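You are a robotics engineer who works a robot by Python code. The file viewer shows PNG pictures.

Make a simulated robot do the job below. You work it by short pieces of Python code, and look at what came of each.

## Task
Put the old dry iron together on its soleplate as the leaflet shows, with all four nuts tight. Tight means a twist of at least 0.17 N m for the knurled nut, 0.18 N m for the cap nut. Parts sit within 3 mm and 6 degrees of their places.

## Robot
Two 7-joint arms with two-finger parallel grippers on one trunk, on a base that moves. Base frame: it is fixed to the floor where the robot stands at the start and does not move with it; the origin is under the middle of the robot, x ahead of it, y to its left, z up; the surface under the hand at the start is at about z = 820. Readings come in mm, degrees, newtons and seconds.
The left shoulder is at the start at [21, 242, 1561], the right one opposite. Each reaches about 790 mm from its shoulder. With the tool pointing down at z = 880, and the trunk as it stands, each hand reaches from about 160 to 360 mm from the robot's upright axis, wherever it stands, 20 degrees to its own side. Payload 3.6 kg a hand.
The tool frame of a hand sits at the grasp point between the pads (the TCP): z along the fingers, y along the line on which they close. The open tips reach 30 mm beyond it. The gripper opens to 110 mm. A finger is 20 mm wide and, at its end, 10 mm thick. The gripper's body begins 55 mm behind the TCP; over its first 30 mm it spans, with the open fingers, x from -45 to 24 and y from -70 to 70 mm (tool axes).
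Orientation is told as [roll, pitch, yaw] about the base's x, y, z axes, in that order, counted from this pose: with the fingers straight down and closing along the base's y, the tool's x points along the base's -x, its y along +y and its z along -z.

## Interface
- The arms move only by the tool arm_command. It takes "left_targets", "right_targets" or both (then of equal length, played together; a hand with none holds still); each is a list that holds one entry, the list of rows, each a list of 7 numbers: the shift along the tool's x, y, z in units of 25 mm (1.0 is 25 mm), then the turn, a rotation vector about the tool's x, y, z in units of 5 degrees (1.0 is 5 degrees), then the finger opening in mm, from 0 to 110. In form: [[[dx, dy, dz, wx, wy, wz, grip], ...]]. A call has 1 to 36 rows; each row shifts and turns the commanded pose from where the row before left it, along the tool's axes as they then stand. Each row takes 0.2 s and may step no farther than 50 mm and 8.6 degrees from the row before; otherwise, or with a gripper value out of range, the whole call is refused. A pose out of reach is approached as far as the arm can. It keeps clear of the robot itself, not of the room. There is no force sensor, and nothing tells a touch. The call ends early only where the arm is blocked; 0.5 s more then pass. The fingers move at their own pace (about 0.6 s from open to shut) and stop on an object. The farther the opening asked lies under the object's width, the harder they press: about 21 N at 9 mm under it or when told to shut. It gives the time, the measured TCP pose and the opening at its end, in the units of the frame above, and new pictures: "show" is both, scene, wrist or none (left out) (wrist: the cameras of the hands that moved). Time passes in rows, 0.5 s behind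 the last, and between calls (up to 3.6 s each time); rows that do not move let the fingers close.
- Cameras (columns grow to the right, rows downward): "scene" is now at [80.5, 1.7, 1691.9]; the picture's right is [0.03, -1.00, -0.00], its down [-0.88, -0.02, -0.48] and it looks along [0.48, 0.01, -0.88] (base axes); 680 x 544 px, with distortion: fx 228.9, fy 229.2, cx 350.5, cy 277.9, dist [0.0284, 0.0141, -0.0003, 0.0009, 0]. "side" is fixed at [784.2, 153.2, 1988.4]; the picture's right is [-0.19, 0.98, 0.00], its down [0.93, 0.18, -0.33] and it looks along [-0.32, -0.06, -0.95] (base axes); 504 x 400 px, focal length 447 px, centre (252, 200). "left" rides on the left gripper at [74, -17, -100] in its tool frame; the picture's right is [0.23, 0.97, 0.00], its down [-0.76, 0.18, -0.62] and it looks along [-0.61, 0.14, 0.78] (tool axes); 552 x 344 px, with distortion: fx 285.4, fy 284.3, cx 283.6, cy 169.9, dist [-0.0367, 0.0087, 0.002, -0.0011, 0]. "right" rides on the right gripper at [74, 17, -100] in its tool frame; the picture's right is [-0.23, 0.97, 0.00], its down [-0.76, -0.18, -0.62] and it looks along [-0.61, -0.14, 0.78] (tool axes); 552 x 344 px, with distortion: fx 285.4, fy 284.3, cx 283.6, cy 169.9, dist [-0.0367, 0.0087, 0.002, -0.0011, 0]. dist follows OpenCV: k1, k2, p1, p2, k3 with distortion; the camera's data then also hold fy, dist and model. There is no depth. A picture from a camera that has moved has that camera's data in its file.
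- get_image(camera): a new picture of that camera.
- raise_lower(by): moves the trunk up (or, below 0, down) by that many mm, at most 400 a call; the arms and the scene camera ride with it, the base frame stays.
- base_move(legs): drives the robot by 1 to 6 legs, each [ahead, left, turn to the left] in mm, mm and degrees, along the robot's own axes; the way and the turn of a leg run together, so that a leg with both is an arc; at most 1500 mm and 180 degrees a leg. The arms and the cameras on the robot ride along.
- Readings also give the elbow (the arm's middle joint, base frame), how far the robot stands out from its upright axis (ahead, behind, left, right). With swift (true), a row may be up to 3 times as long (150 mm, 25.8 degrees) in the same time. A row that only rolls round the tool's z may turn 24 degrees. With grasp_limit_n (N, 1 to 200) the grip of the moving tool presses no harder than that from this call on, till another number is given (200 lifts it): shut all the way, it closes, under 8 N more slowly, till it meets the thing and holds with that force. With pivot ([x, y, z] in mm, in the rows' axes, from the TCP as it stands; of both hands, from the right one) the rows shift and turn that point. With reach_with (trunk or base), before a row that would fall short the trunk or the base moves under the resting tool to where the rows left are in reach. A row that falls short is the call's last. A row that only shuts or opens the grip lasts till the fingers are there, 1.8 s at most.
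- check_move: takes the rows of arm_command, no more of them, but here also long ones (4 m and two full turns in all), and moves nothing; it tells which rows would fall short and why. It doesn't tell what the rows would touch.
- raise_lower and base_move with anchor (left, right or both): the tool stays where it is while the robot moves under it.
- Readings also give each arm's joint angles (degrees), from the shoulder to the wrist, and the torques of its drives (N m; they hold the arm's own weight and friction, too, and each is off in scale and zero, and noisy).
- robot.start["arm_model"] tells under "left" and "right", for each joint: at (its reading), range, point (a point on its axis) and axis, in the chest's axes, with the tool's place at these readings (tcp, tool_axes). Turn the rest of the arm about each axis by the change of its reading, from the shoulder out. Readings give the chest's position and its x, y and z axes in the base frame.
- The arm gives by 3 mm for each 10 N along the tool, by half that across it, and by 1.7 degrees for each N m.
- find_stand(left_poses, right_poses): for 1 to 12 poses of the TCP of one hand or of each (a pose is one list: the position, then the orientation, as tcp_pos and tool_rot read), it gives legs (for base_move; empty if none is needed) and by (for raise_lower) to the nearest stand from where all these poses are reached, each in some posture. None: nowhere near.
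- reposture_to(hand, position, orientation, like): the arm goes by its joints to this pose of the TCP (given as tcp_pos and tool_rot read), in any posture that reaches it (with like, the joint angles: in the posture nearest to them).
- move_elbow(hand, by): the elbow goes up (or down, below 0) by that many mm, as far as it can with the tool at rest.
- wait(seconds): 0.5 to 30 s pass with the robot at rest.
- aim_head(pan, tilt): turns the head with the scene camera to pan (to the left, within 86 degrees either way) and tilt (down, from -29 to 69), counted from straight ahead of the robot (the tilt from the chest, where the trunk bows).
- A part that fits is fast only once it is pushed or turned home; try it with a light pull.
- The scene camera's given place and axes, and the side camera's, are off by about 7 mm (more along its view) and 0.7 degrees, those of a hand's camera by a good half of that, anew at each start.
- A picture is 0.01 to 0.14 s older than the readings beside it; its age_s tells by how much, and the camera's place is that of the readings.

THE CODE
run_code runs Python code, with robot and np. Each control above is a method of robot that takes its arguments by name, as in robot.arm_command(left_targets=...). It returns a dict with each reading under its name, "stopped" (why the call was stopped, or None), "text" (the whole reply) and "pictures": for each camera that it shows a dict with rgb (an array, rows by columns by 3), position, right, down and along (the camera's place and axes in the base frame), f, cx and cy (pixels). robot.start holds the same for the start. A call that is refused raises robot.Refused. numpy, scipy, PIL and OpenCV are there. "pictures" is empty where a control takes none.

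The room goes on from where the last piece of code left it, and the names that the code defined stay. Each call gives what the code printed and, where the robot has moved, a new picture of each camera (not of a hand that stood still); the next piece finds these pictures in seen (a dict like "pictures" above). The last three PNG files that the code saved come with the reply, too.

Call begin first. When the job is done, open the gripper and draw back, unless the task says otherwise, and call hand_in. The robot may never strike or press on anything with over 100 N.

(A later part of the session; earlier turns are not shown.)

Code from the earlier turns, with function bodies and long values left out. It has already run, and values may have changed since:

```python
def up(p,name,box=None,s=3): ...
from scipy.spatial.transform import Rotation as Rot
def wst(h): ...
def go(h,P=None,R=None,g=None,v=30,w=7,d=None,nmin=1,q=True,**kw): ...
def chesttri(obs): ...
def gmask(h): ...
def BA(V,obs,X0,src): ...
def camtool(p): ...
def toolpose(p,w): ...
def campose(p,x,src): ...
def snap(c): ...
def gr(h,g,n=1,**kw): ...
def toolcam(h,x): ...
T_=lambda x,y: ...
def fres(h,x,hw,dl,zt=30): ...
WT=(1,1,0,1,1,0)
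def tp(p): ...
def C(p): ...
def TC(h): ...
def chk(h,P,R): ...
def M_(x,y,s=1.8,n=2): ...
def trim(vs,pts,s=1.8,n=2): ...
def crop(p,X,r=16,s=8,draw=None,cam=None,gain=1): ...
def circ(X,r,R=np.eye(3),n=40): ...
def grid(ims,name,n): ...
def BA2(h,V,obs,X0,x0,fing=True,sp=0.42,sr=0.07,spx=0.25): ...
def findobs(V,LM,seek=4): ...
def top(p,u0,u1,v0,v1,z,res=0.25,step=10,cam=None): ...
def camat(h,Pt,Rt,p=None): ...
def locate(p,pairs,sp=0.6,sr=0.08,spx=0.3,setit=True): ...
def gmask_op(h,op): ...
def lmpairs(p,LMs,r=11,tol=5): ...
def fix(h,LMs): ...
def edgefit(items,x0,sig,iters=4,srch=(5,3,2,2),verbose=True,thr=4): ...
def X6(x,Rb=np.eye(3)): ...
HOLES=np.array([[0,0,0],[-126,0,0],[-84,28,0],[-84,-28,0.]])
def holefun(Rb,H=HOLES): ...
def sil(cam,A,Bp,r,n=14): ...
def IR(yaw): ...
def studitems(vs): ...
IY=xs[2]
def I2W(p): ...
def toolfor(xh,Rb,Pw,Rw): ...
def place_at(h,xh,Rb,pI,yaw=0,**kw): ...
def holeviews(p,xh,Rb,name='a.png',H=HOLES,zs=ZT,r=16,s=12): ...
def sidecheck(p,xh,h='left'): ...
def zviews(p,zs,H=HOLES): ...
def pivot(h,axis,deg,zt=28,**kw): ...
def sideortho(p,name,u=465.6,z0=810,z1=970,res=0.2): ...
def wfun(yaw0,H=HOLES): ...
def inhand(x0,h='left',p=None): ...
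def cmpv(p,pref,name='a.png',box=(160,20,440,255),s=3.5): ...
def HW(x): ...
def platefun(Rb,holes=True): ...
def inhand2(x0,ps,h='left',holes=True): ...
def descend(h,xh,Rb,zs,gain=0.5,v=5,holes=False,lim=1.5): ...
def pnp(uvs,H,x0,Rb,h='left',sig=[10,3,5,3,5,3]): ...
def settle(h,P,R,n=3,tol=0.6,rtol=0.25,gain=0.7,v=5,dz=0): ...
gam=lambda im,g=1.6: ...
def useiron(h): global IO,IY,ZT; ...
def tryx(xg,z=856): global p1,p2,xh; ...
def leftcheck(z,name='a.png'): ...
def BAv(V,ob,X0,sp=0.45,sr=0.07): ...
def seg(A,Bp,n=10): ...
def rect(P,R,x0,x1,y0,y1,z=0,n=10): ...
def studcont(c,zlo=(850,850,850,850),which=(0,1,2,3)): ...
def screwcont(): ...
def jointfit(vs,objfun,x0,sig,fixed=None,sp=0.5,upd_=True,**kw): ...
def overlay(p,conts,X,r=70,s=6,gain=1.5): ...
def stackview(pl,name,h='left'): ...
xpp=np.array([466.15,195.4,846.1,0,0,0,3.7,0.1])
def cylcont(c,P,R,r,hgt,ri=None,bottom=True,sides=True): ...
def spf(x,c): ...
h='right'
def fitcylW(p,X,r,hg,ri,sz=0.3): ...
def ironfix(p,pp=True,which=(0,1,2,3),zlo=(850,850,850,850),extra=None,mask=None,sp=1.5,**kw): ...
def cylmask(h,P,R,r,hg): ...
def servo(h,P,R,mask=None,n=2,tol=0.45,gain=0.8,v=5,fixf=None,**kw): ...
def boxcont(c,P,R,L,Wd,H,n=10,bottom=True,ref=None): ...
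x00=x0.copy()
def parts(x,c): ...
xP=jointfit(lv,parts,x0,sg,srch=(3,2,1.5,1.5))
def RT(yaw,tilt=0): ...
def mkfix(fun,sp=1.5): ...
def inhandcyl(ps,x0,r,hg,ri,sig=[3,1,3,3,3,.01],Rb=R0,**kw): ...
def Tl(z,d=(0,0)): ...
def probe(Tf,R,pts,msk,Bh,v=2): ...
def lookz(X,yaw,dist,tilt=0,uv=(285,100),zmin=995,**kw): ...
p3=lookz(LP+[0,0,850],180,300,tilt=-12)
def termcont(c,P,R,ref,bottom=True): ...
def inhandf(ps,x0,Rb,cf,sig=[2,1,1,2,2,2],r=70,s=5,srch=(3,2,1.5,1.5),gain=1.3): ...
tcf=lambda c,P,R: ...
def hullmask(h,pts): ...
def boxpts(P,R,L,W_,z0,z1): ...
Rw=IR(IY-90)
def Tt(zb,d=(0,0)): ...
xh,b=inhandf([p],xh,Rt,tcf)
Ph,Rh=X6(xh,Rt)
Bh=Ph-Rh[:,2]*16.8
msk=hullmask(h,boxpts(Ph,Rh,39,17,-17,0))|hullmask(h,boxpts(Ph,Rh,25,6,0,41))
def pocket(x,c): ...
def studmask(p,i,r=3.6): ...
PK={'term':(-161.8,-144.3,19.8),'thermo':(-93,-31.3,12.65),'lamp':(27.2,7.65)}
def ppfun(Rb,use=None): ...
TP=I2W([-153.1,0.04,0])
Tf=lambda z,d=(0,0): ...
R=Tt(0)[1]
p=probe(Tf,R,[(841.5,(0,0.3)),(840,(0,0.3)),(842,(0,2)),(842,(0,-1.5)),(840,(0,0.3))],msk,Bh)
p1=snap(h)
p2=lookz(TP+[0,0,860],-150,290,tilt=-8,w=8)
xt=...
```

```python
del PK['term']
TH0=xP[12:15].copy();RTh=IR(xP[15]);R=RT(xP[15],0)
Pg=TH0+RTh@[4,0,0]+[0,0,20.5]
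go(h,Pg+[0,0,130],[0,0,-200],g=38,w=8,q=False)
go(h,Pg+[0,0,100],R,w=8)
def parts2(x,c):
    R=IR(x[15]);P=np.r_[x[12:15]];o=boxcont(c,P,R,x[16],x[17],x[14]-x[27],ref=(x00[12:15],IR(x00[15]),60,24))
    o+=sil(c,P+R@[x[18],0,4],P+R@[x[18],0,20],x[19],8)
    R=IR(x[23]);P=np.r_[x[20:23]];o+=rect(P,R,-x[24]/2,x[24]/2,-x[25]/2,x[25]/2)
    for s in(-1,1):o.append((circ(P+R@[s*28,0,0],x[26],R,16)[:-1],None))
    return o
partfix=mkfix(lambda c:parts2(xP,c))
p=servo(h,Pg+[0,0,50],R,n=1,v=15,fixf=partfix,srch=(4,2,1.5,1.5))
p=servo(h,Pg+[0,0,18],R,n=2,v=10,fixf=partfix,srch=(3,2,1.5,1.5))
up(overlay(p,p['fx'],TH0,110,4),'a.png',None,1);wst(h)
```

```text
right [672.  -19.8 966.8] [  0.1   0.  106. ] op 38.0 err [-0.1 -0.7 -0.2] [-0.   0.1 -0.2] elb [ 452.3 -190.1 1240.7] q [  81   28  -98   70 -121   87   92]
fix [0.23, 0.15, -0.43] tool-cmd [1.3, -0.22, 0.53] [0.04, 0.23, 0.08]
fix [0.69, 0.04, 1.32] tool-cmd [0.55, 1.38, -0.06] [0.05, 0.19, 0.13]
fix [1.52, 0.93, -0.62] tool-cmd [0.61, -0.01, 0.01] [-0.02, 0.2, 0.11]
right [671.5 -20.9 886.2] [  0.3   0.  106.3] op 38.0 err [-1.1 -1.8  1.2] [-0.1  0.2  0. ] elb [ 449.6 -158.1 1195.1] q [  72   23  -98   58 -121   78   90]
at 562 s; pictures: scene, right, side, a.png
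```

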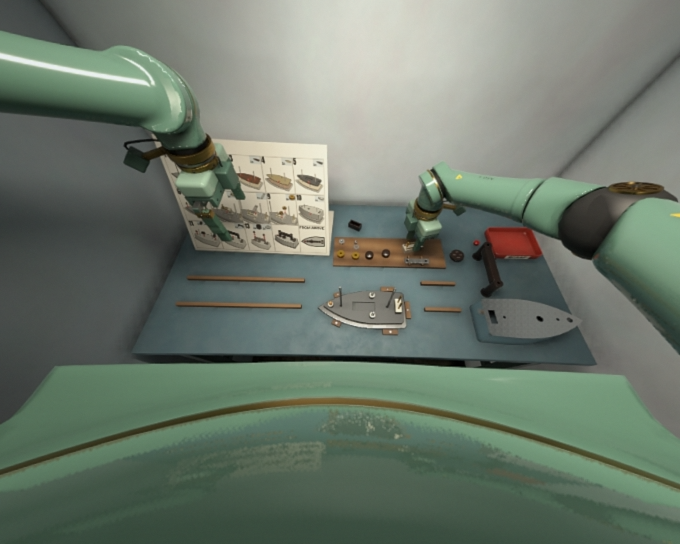

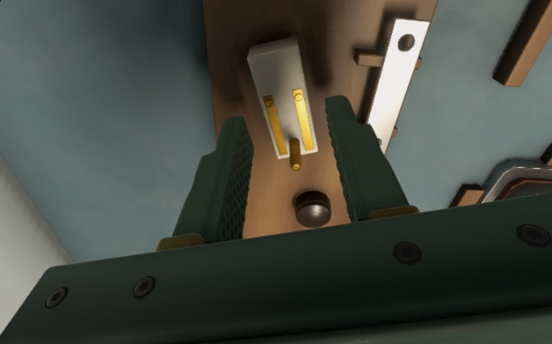

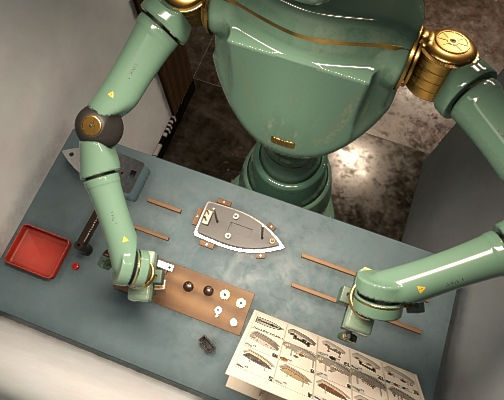

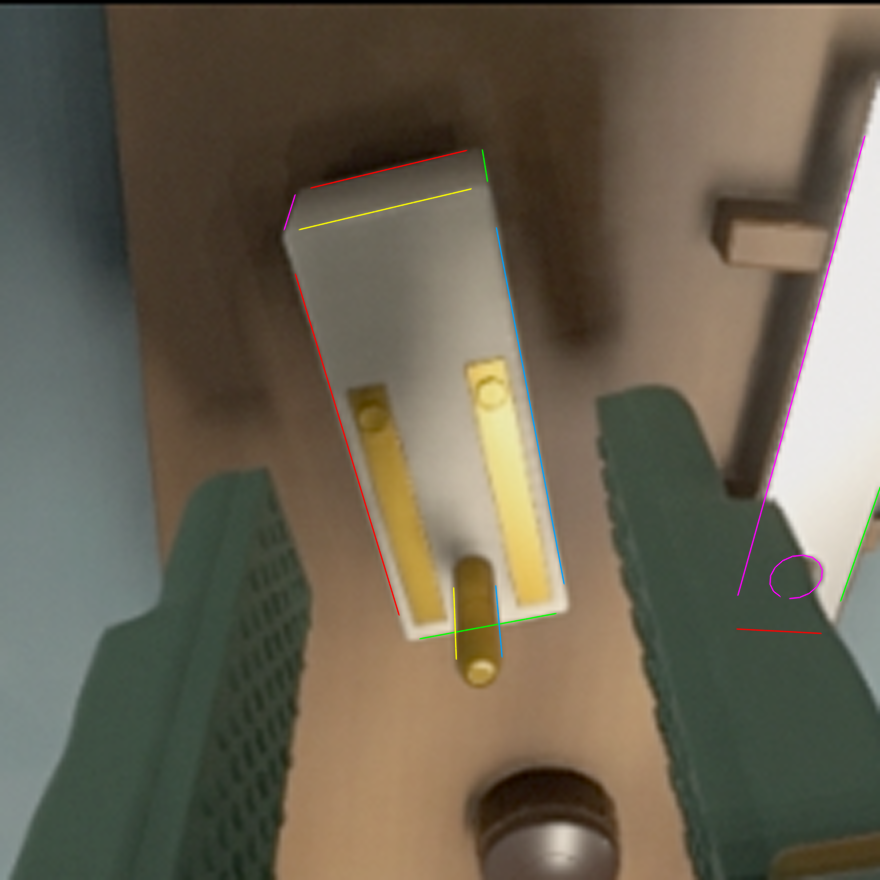

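```python
p=servo(h,Pg,R,n=2,v=6,fixf=partfix,srch=(3,2,1.5,1.5))
P_,R_=tp(p);xt0=R_.T@(TH0-P_);Rt=R.T@RTh;print('in tool',xt0)
gr(h,0,grasp_limit_n=200);p1=snap(h)
go(h,d=[0,0,15],v=4);p15=snap(h);go(h,d=[0,0,45],v=12);p2=snap(h)
def thcont(c,P,R,ref,bottom=True):
    o=boxcont(c,P,R,xP[16],xP[17],16.9,bottom=bottom,ref=ref,n=14)
    o+=sil(c,P+R@[20,0,4],P+R@[20,0,20],2.85,8)
    return o
tcf=lambda c,P,R:thcont(c,P,R,(xt0,Rt,60,24))
xh,a=inhandf([p1],np.r_[xt0,0,0,0],Rt,tcf,r=85,s=4)
xh,b=inhandf([p2],xh,Rt,tcf,r=85,s=4)
grid([a,b],'a.png',2)
```

```text
fix [0.5, 0.25, 0.74] tool-cmd [-0.38, -0.36, -0.82] [0.07, -0.22, -0.03]
in tool [ 3.8 -0.4 19.7]
opening 23.4
right [671.8 -20.6 879.9] [ -0.2   0.  106.1] op 23.3 err [-0.2 -1.6 -2.1] [ 0.1 -0.2 -0.1] elb [ 448.6 -158.2 1191.7] q [  71   23  -97   58 -122   78   90]
right [671.4 -19.8 926.4] [ -0.1  -0.1 106.2] op 23.3 err [-0.7 -0.7 -0.6] [ 0.1 -0.1 -0. ] elb [ 448.4 -178.2 1221.2] q [  77   26  -98   66 -122   83   92]
edgefit [3.6, 0.24, 19.93, -0.55, -0.67, 0.19] n 76 med 0.12 sd [0.09, 0.06, 0.25, 0.48, 0.23, 0.21]
edgefit [3.6, 0.31, 19.25, -1.09, 0.55, 0.14] n 74 med 0.13 sd [0.1, 0.07, 0.27, 0.53, 0.25, 0.23]
at 566 s; pictures: scene, right, side, a.png
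```

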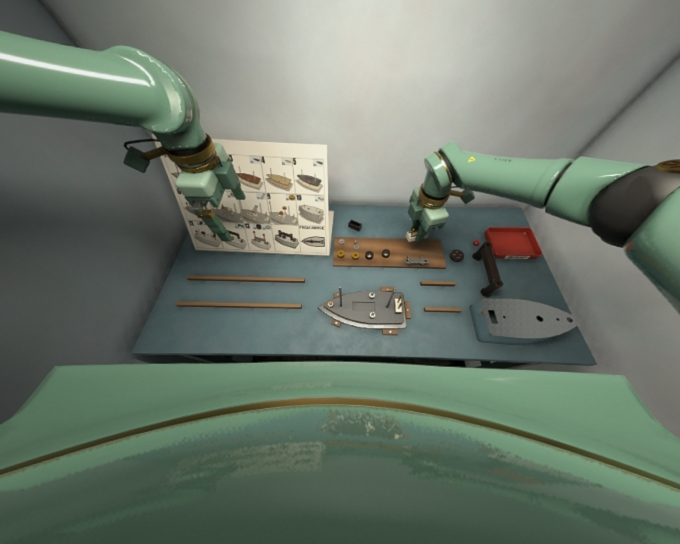

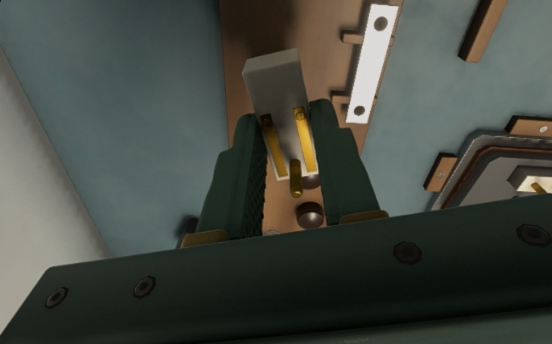

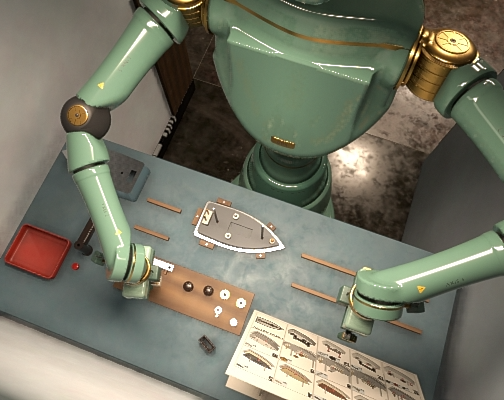

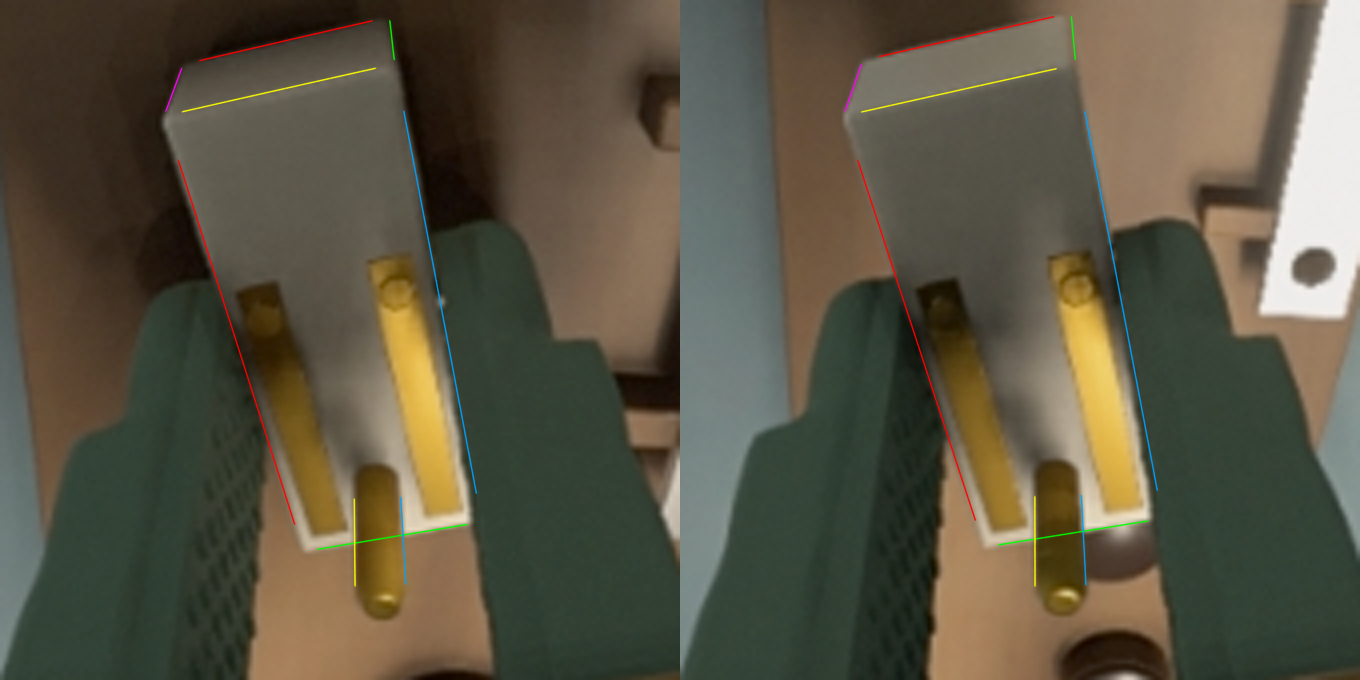

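```python
TP=I2W([-62.15,0,0]);Rw=IR(IY)
xh,b=inhandf([p2],np.r_[xh[:3],0,xh[4],0],Rt,tcf,sig=[2,1,1,.15,2,.3],r=85,s=4)
def Tt(zb,d=(0,0)):return toolfor(xh,Rt,TP+[d[0],d[1],zb+16.9],Rw)
go(h,[671,-19,1020],v=18,q=False)
P,R=Tt(985);go(h,P,R,v=18,w=5)
P,R=Tt(925);go(h,P,R,v=12);pa=snap(h)
P,R=Tt(898);go(h,P,R,v=10)
p=snap(h);xh,b=inhandf([pa,p],xh,Rt,tcf,sig=[2,1,1,.15,2,.3],r=85,s=4)
Ph,Rh=X6(xh,Rt);Bh=Ph-Rh[:,2]*16.9;msk=hullmask(h,boxpts(Ph,Rh,61,25,-17,0))|hullmask(h,boxpts(Ph+Rh@[20,0,0],Rh,7,7,0,25))
def spc(c):return [cylcont(c,S_+[0,0,859],np.eye(3),7.5,13,bottom=False)[0] for S_ in ()]
fx=ironfix(pa,mask=msk,zlo=(850,850,862,862));fx=ironfix(p,mask=msk,zlo=(850,850,862,862))
grid([overlay(p,fx,TP+[0,0,850],85,4,gain=1.8),b],'a.png',2);wst(h)
```

```text
edgefit [3.55, 0.21, 19.43, -0.09, 0.47, 0.39] n 74 med 0.14 sd [0.1, 0.06, 0.26, 0.21, 0.25, 0.16]
right [ 462.9  136.  1021.5] [-0.2 -0.6 90. ] op 23.3 err [-3.1 -0.9  0.1] [ 0.1 -0.1  0. ] elb [ 466.5 -155.1 1243. ] q [  81   22  -96  117 -137  103  154]
right [464.8 134.7 959.7] [-0.1 -0.7 90. ] op 23.3 err [-1.2 -2.2 -1.7] [ 0.2 -0.   0. ] elb [ 458.2 -147.  1208.4] q [  76   21 -101  112 -141   96  155]
right [465.5 136.  934.4] [-0.1 -0.7 90. ] op 23.3 err [-0.5 -0.9  0. ] [ 0.2 -0.   0. ] elb [ 452.  -146.7 1194.8] q [  73   21 -102  109 -143   93  155]
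edgefit [3.52, 0.27, 19.76, -0.09, 0.15, 0.53] n 138 med 0.11 sd [0.07, 0.04, 0.19, 0.14, 0.16, 0.09]
ironfix [0.47, -1.26, 0.47] tool-cmd [-0.5, -2.38, -0.45] [0.24, -0.01, 0.11]
ironfix [-0.37, -0.18, -1.13] tool-cmd [-0.76, -0.59, -0.87] [0.27, -0.02, 0.06]
right [465.5 136.  934.4] [-0.1 -0.7 90. ] op 23.3 err [-0.5 -0.9  0. ] [ 0.2 -0.   0. ] elb [ 452.  -146.7 1194.8] q [  73   21 -102  109 -143   93  155]
at 574 s; pictures: scene, right, side, a.png
```

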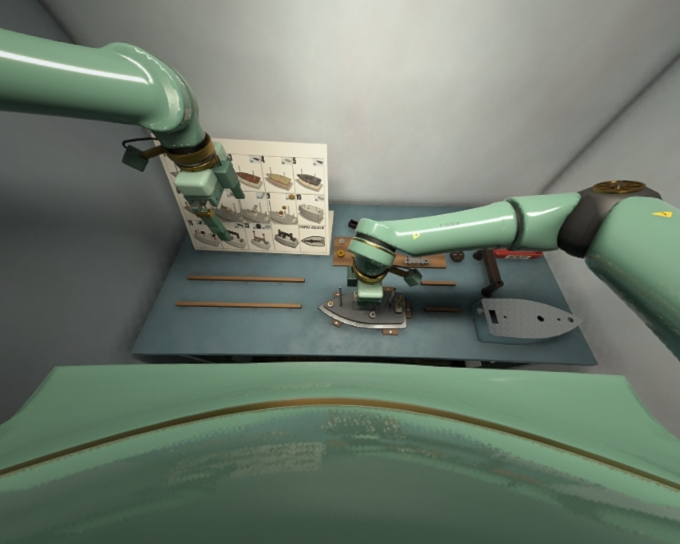

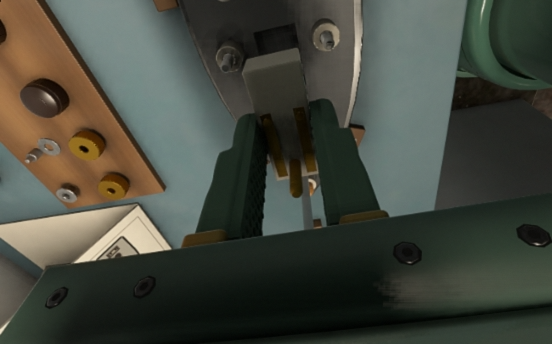

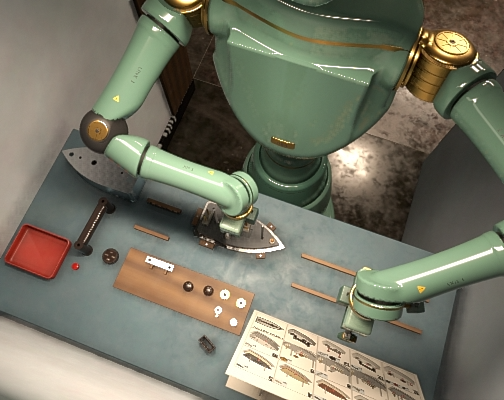

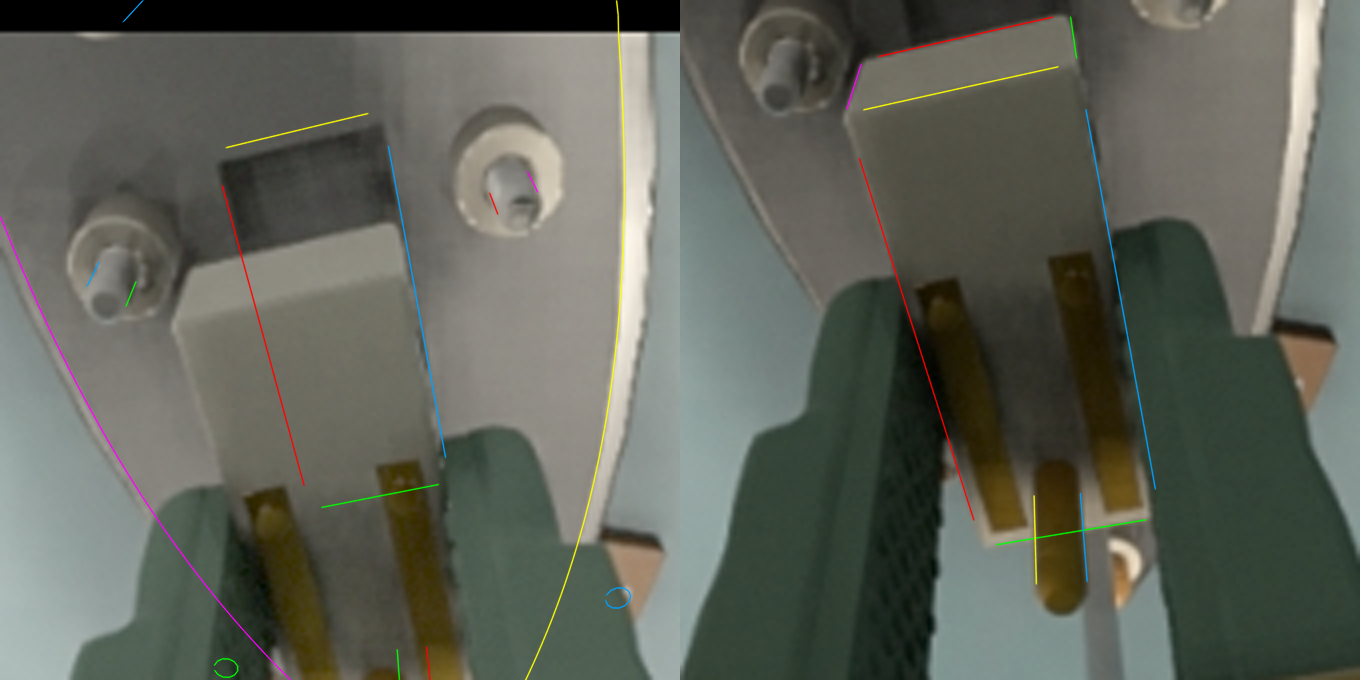

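```python
def inner(x,c):
    o=rect(I2W([x[0],x[1],846.1]),IR(IY),-x[2]/2,x[2]/2,-x[3]/2,x[3]/2,0,14)
    o.append((circ(I2W([x[4],x[5],x[8]]),7.5,n=30)[:-1],None));o.append((circ(I2W([x[6],x[7],x[8]]),7.5,n=30)[:-1],None))
    return o
def tips(c):return [(circ(I2W(HOLES[i])+[0,0,875],1.85,n=10)[:-1],None) for i in (2,3)]
def base(c):return studcont(c,(850,850,862,862))+screwcont()+platefun(IR(IY),False)(xpp)
xi0=np.array([-62,0,61.4,25.4,-84,28,-84,-28,859])
its=[];vv=[p3,pa,p]
for i,q in enumerate(vv):
    c=C(q);fxx=base(c)
    its.append((q['rgb'],c,gmask_op(h,q['op'])|(msk if i else 0),lambda x,i=i,c=c,fxx=fxx:[(a-x[9+3*i:12+3*i],po) for a,po in inner(x,c)+fxx]))
x=edgefit(its,np.r_[xi0,np.zeros(9)],np.r_[1,.5,.2,.2,.5,.5,.5,.5,1,[.3]*3,[1.5]*6],srch=(5,3,2,1.5),thr=3)
for i,q in enumerate(vv):
    P_,R_=tp(q);q['tp',WT]=(P_+x[9+3*i:12+3*i],R_)
xi=x[:9]
grid([overlay(q,inner(xi,0)+base(C(q))+tips(0),TP+[0,-10,850],75,4,gain=1.8) for q in vv],'a.png',3)
```

```text
edgefit [-60.73, -0.02, 61.54, 25.44, -83.12, 28.27, -83.42, -28.28, 859.03, -0.21, 0.1, -0.56, 0.24, 2.05, -1.11, 0.02, 0.03, -0.0] n 734 med 0.21 sd [0.1, 0.11, 0.17, 0.15, 0.1, 0.08, 0.09, 0.08, 0.16, 0.1, 0.06, 0.17, 0.05, 0.11, 0.23, 0.04, 0.09, 0.18]
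at 574 s; pictures: a.png
```

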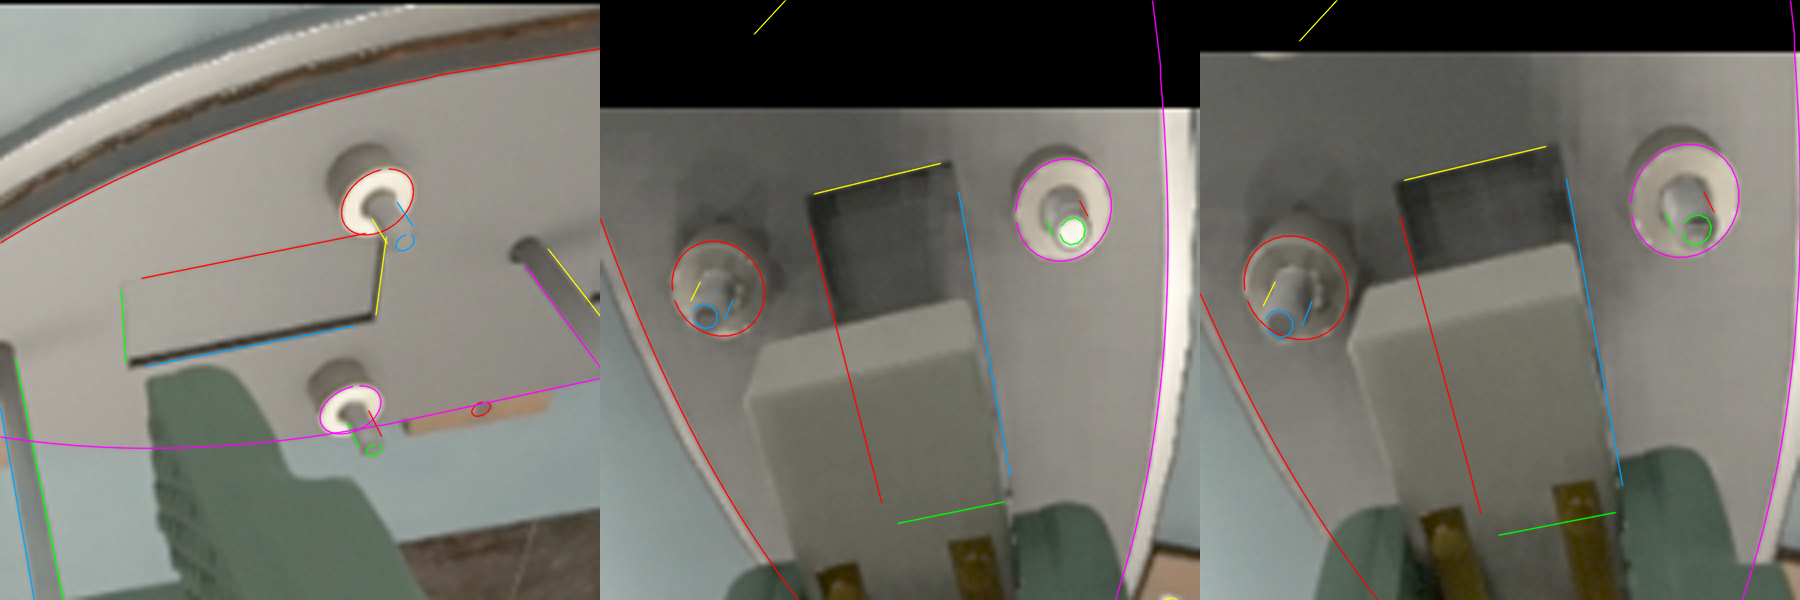

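```python
TP=I2W([xi[0],xi[1],0])
ifix2=mkfix(lambda c:inner(xi,c)+base(c)+tips(c))
p=servo(h,*Tt(872),msk,n=2,tol=.3,v=8,fixf=ifix2,thr=3)
p=servo(h,*Tt(856),msk,n=2,tol=.3,fixf=ifix2,thr=3)
p=servo(h,*Tt(849),msk,n=2,tol=.3,fixf=ifix2,thr=3)
P_,R_=tp(p);print('bottom',(P_+R_@Bh-TP).round(2),'rot',np.degrees(Rot.from_matrix(R_@Rh@Rw.T).as_rotvec()).round(2))
x2,b=inhandf([p],xh,Rt,tcf,sig=[2,1,1,.15,2,.3],r=100,s=4)
grid([overlay(p,p['fx'],TP+[0,-10,850],100,4,gain=1.8),b],'a.png',2)
```

```text
fix [0.27, 0.54, -0.75] tool-cmd [-0.58, -0.17, -1.38] [0.04, 0.02, 0.0]
fix [0.7, 0.84, -0.69] tool-cmd [-0.16, -0.26, 0.06] [0.06, -0.1, -0.02]
fix [0.34, 0.07, -0.86] tool-cmd [-0.18, 0.59, -1.01] [0.03, -0.01, -0.02]
fix [0.68, 0.26, -0.88] tool-cmd [0.23, -0.53, -0.37] [0.08, -0.05, -0.03]
fix [0.2, 0.75, -1.21] tool-cmd [-0.21, -0.22, -0.06] [0.01, -0.02, -0.03]
bottom [ -0.2  -0.2 848.9] rot [ 0. -0. -0.]
edgefit [3.48, 0.16, 20.22, 0.0, -0.87, 0.2] n 70 med 0.17 sd [0.1, 0.06, 0.27, 0.21, 0.28, 0.17]
at 578 s; pictures: scene, right, side, a.png
```

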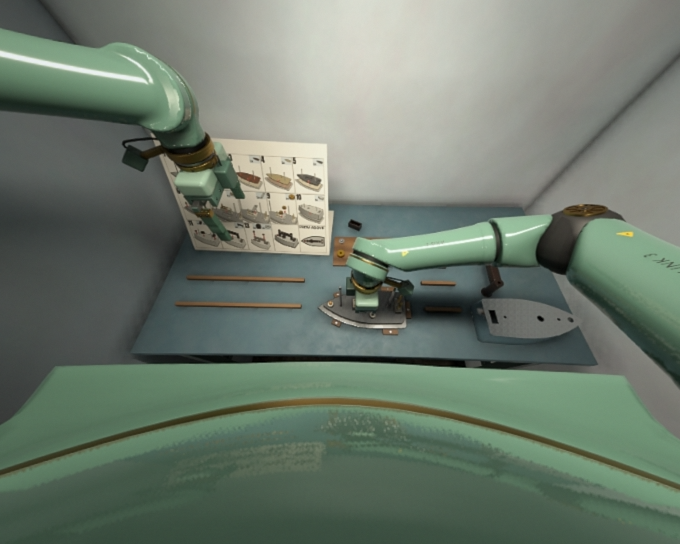

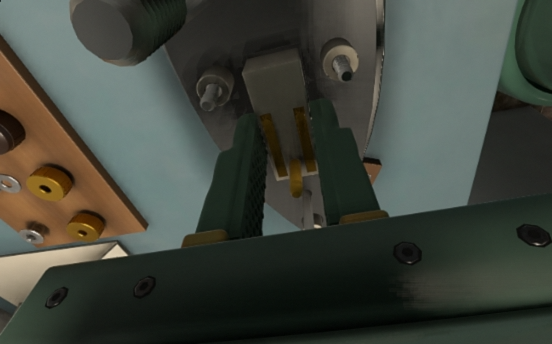

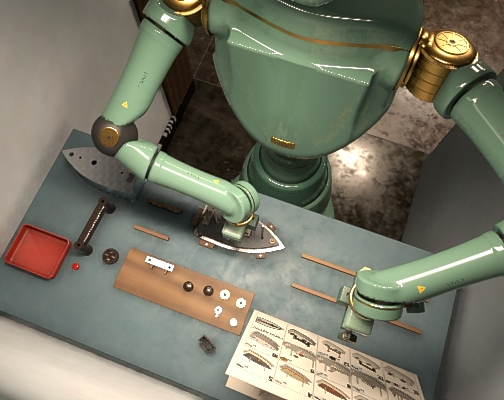

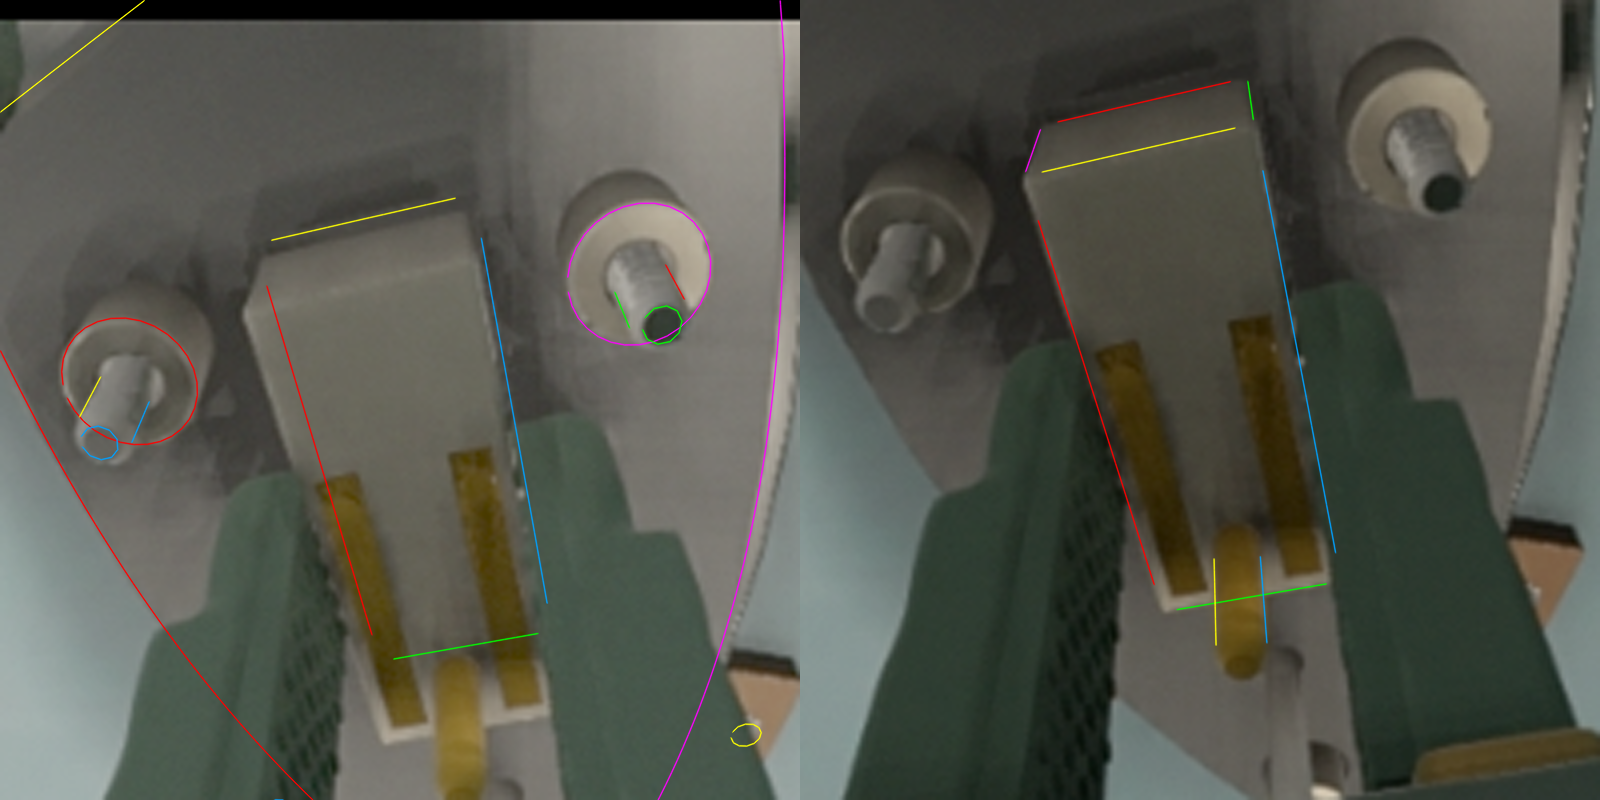

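```python
def probe(Tf,R,pts,msk,Bh,v=2,fixf=None,**kw):
    import io,contextlib
    for z,d in pts:
        go(h,Tf(z,d),R,v=v,q=False);p=snap(h)
        with contextlib.redirect_stdout(io.StringIO()):fx=(fixf or ironfix)(p,mask=msk,**kw)
        P_,R_=tp(p);print('cmd',z,d,'->',(P_+R_@Bh-(Tf(0)+R@Bh)).round(2),'raw',(p['tcp'][0]+R_@Bh-(Tf(0)+R@Bh)).round(1),'rot',np.degrees(Rot.from_matrix(R_@R.T).as_rotvec()).round(1))
    p['fx']=fx;return p
Tf=lambda z,d=(0,0):Tt(z,d)[0];R=Tt(0)[1]
p=probe(Tf,R,[(846,(0.1,0.1)),(844,(0.1,0.1)),(842,(0.1,0.1)),(840.5,(0.1,0.1))],msk,Bh,fixf=ifix2,thr=3)
x2,b=inhandf([p],xh,Rt,lambda c,P,R:thcont(c,P,R,(xt0,Rt,60,24),False),sig=[2,1,1,.15,2,.3],r=100,s=4)
grid([overlay(p,p['fx'],TP+[0,-10,850],100,4,gain=1.8),b],'a.png',2)
```

```text
cmd 846 (0.1, 0.1) -> [ -0.1  -0.3 845.3] raw [ -1.   -0.7 846. ] rot [ 0.   0.  -0.1]
cmd 844 (0.1, 0.1) -> [ -0.6  -0.2 843.9] raw [ -0.3  -0.4 845.9] rot [ 0.   0.  -0.1]
cmd 842 (0.1, 0.1) -> [ -0.1   0.  841.9] raw [ -0.5  -0.4 842.1] rot [-0.  -0.  -0.1]
cmd 840.5 (0.1, 0.1) -> [ -0.6  -0.1 841.8] raw [ -0.8  -0.2 841.7] rot [-0.   0.  -0.1]
edgefit [3.98, 0.24, 19.02, -0.06, 0.26, 0.46] n 58 med 0.2 sd [0.23, 0.07, 0.48, 0.15, 0.44, 0.14]
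at 580 s; pictures: scene, right, side, a.png
```

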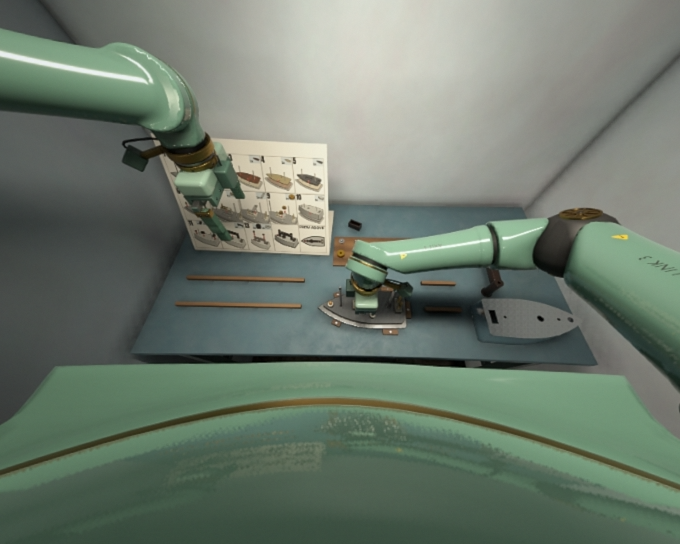

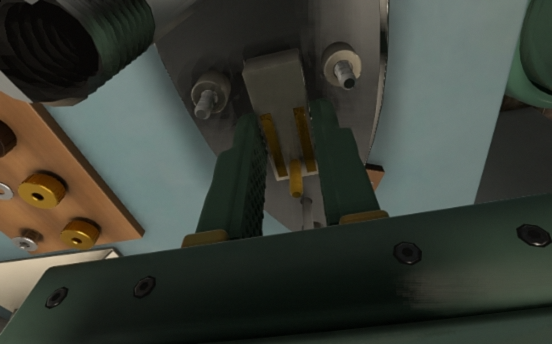

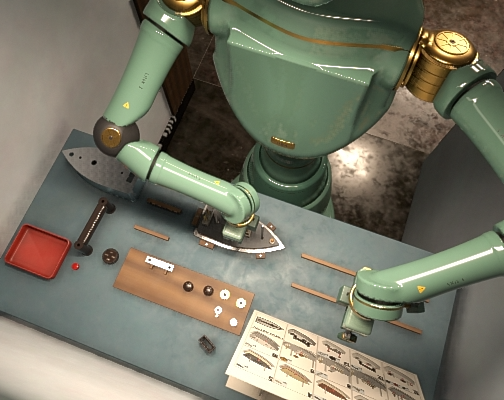

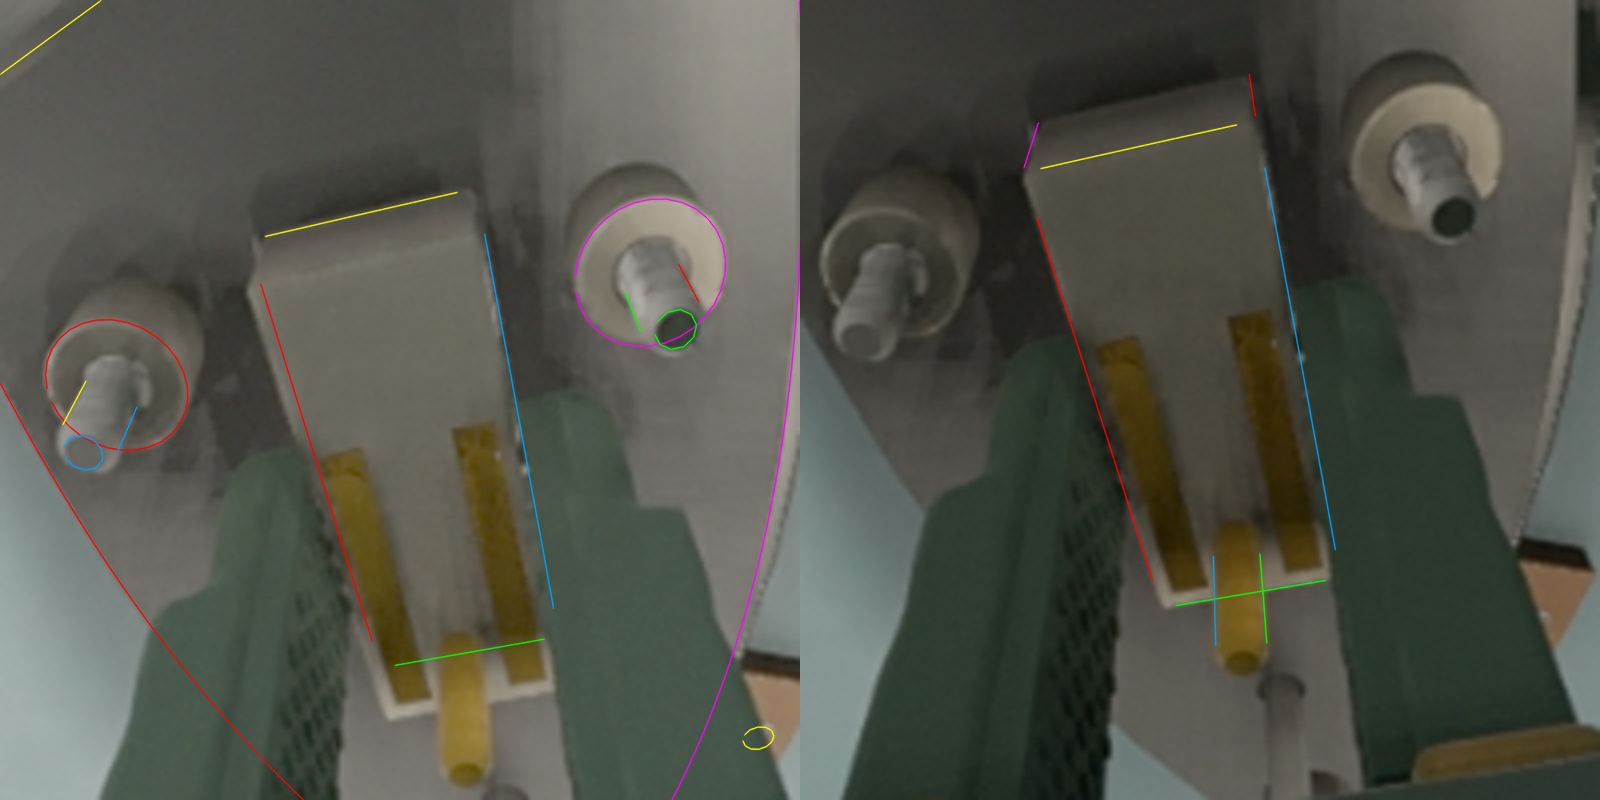

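```python
go(h,Tf(842.3,(0.3,0.1)),R,v=3,q=False)
gr(h,36)
go(h,d=[0,0,25],v=6,q=False);go(h,d=[0,0,25],v=12);p1=snap(h)
go(h,d=[0,0,95],v=20)
p2=lookz(TP+[0,-10,860],175,290,tilt=-10,w=8)
def inner2(c):return inner(xi,c)[4:]
ifix3=mkfix(lambda c:inner2(c)+base(c)+tips(c))
ifix3(p1,thr=3);ifix3(p2,thr=3)
xt=jointfit([p1,p2],lambda x,c:thcont(c,*X6(x,Rw),(TP+[0,0,859],Rw,60,24),bottom=False),np.r_[TP[:2],858.7,0,0,0],[2,2,3,3,3,3],upd_=False,sp=.2,srch=(3,2,1.5,1.5));print(TP)
grid([overlay(p,thcont(C(p),*X6(xt,Rw),(TP+[0,0,859],Rw,60,24),bottom=False)+inner2(0),TP+[0,0,860],r,s,gain=1.6) for p,r,s in ((p1,100,4),(p2,50,8))],'a.png',2)
```

```text
opening 36.2
right [465.8 135.6 930.4] [-0.1 -0.1 90.1] op 36.2 err [-0.6 -3.   1.4] [-0. -0. -0.] elb [ 450.6 -147.6 1189.7] q [  72   20 -102  108 -144   94  154]
right [ 464.9  137.6 1024.2] [ 0.  -0.2 90.1] op 36.2 err [-1.5 -1.   0.2] [ 0.1  0.1 -0. ] elb [ 467.9 -150.8 1244.9] q [  82   21  -97  116 -136  103  154]
fix [0.13, 0.76, -1.53] tool-cmd [-0.36, -1.42, 0.43] [-0.01, 0.0, -0.06]
fix [-0.21, -0.65, -0.55] tool-cmd [-1.53, -2.13, 1.47] [0.05, 0.06, -0.04]
jointfit [466.03, 134.97, 858.81, -0.22, 0.03, 0.14] views [-0.0, -0.0, 0.0, 0.0, 0.0, -0.0]
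[465.9 135.    0. ]
at 588 s; pictures: scene, right, side, a.png
```

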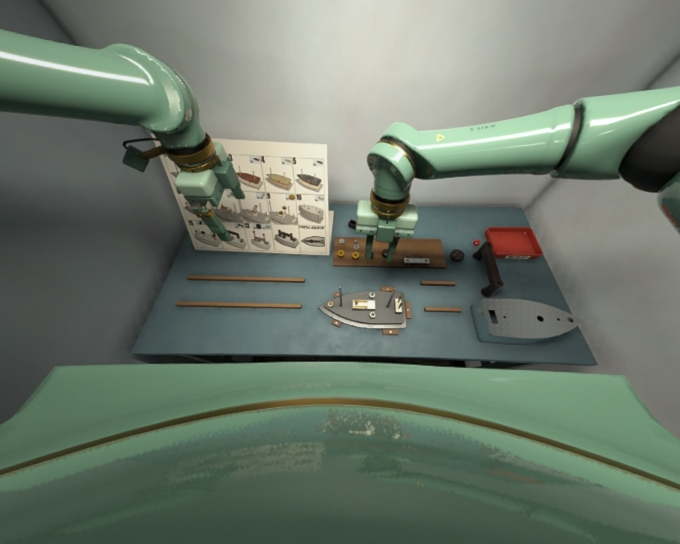

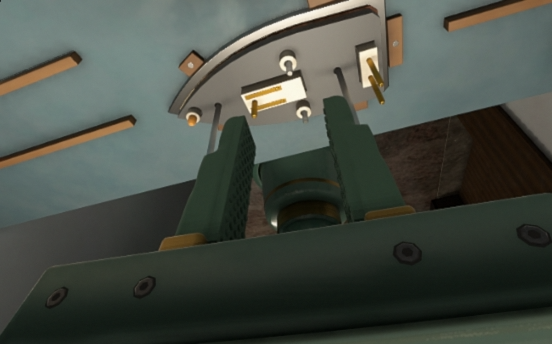

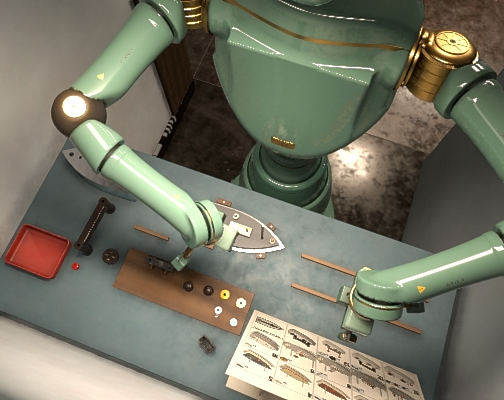

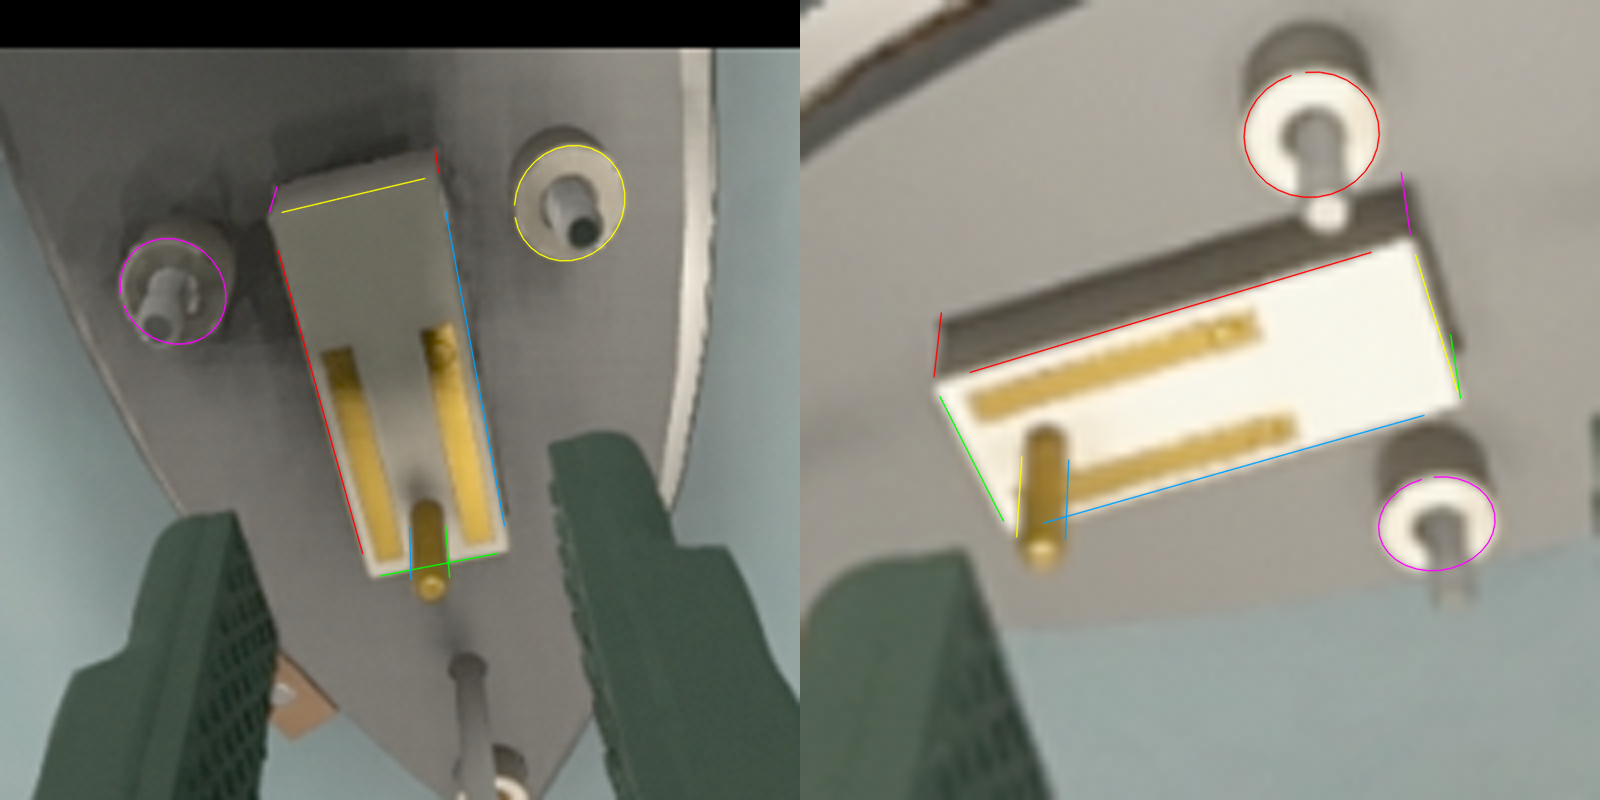

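```python
ST0=xP[20:23].copy();RS=IR(xP[23]);R=RT(xP[23]+90,0)
Pg=ST0+[0,0,21.5]
go(h,Pg+[0,0,130],R,g=90,w=8)
def strapc(c,P,R):
    o=rect(P,R,-xP[24]/2,xP[24]/2,-xP[25]/2,xP[25]/2,0,14)
    for s in(-1,1):o.append((circ(P+R@[s*28,0,0],xP[26],R,20)[:-1],None))
    return o
sfix=mkfix(lambda c:strapc(c,ST0,RS),sp=1)
p=servo(h,Pg+[0,0,45],R,n=1,v=15,fixf=sfix,srch=(4,2,1.5,1.5))
p=servo(h,Pg+[0,0,15],R,n=2,v=10,fixf=sfix,srch=(3,2,1.5,1.5))
up(overlay(p,p['fx'],ST0,130,3.5),'a.png',None,1);wst(h)
```

```text
right [616.1 -30.8 993.3] [  0.3   0.  179.6] op 89.5 err [-3.9 -1.   0.6] [-0.3  0.  -0.1] elb [ 434.9 -231.9 1290.5] q [  92   37 -110   91 -116   82   31]
fix [0.95, -0.04, 1.12] tool-cmd [-1.11, -1.57, 2.05] [-0.31, 0.07, -0.02]
fix [0.09, -0.37, -0.46] tool-cmd [0.58, -0.43, -0.02] [-0.32, 0.02, -0.09]
fix [0.07, 0.4, -0.98] tool-cmd [-0.54, -0.39, -0.27] [0.27, 0.14, -0.11]
right [619.9 -30.4 878.1] [ -0.3  -0.1 179.5] op 89.5 err [ 0.3 -0.3  0.6] [ 0.2  0.  -0.1] elb [ 438.4 -202.1 1214.8] q [  77   31 -110   76 -118   70   31]
at 593 s; pictures: scene, right, side, a.png
```

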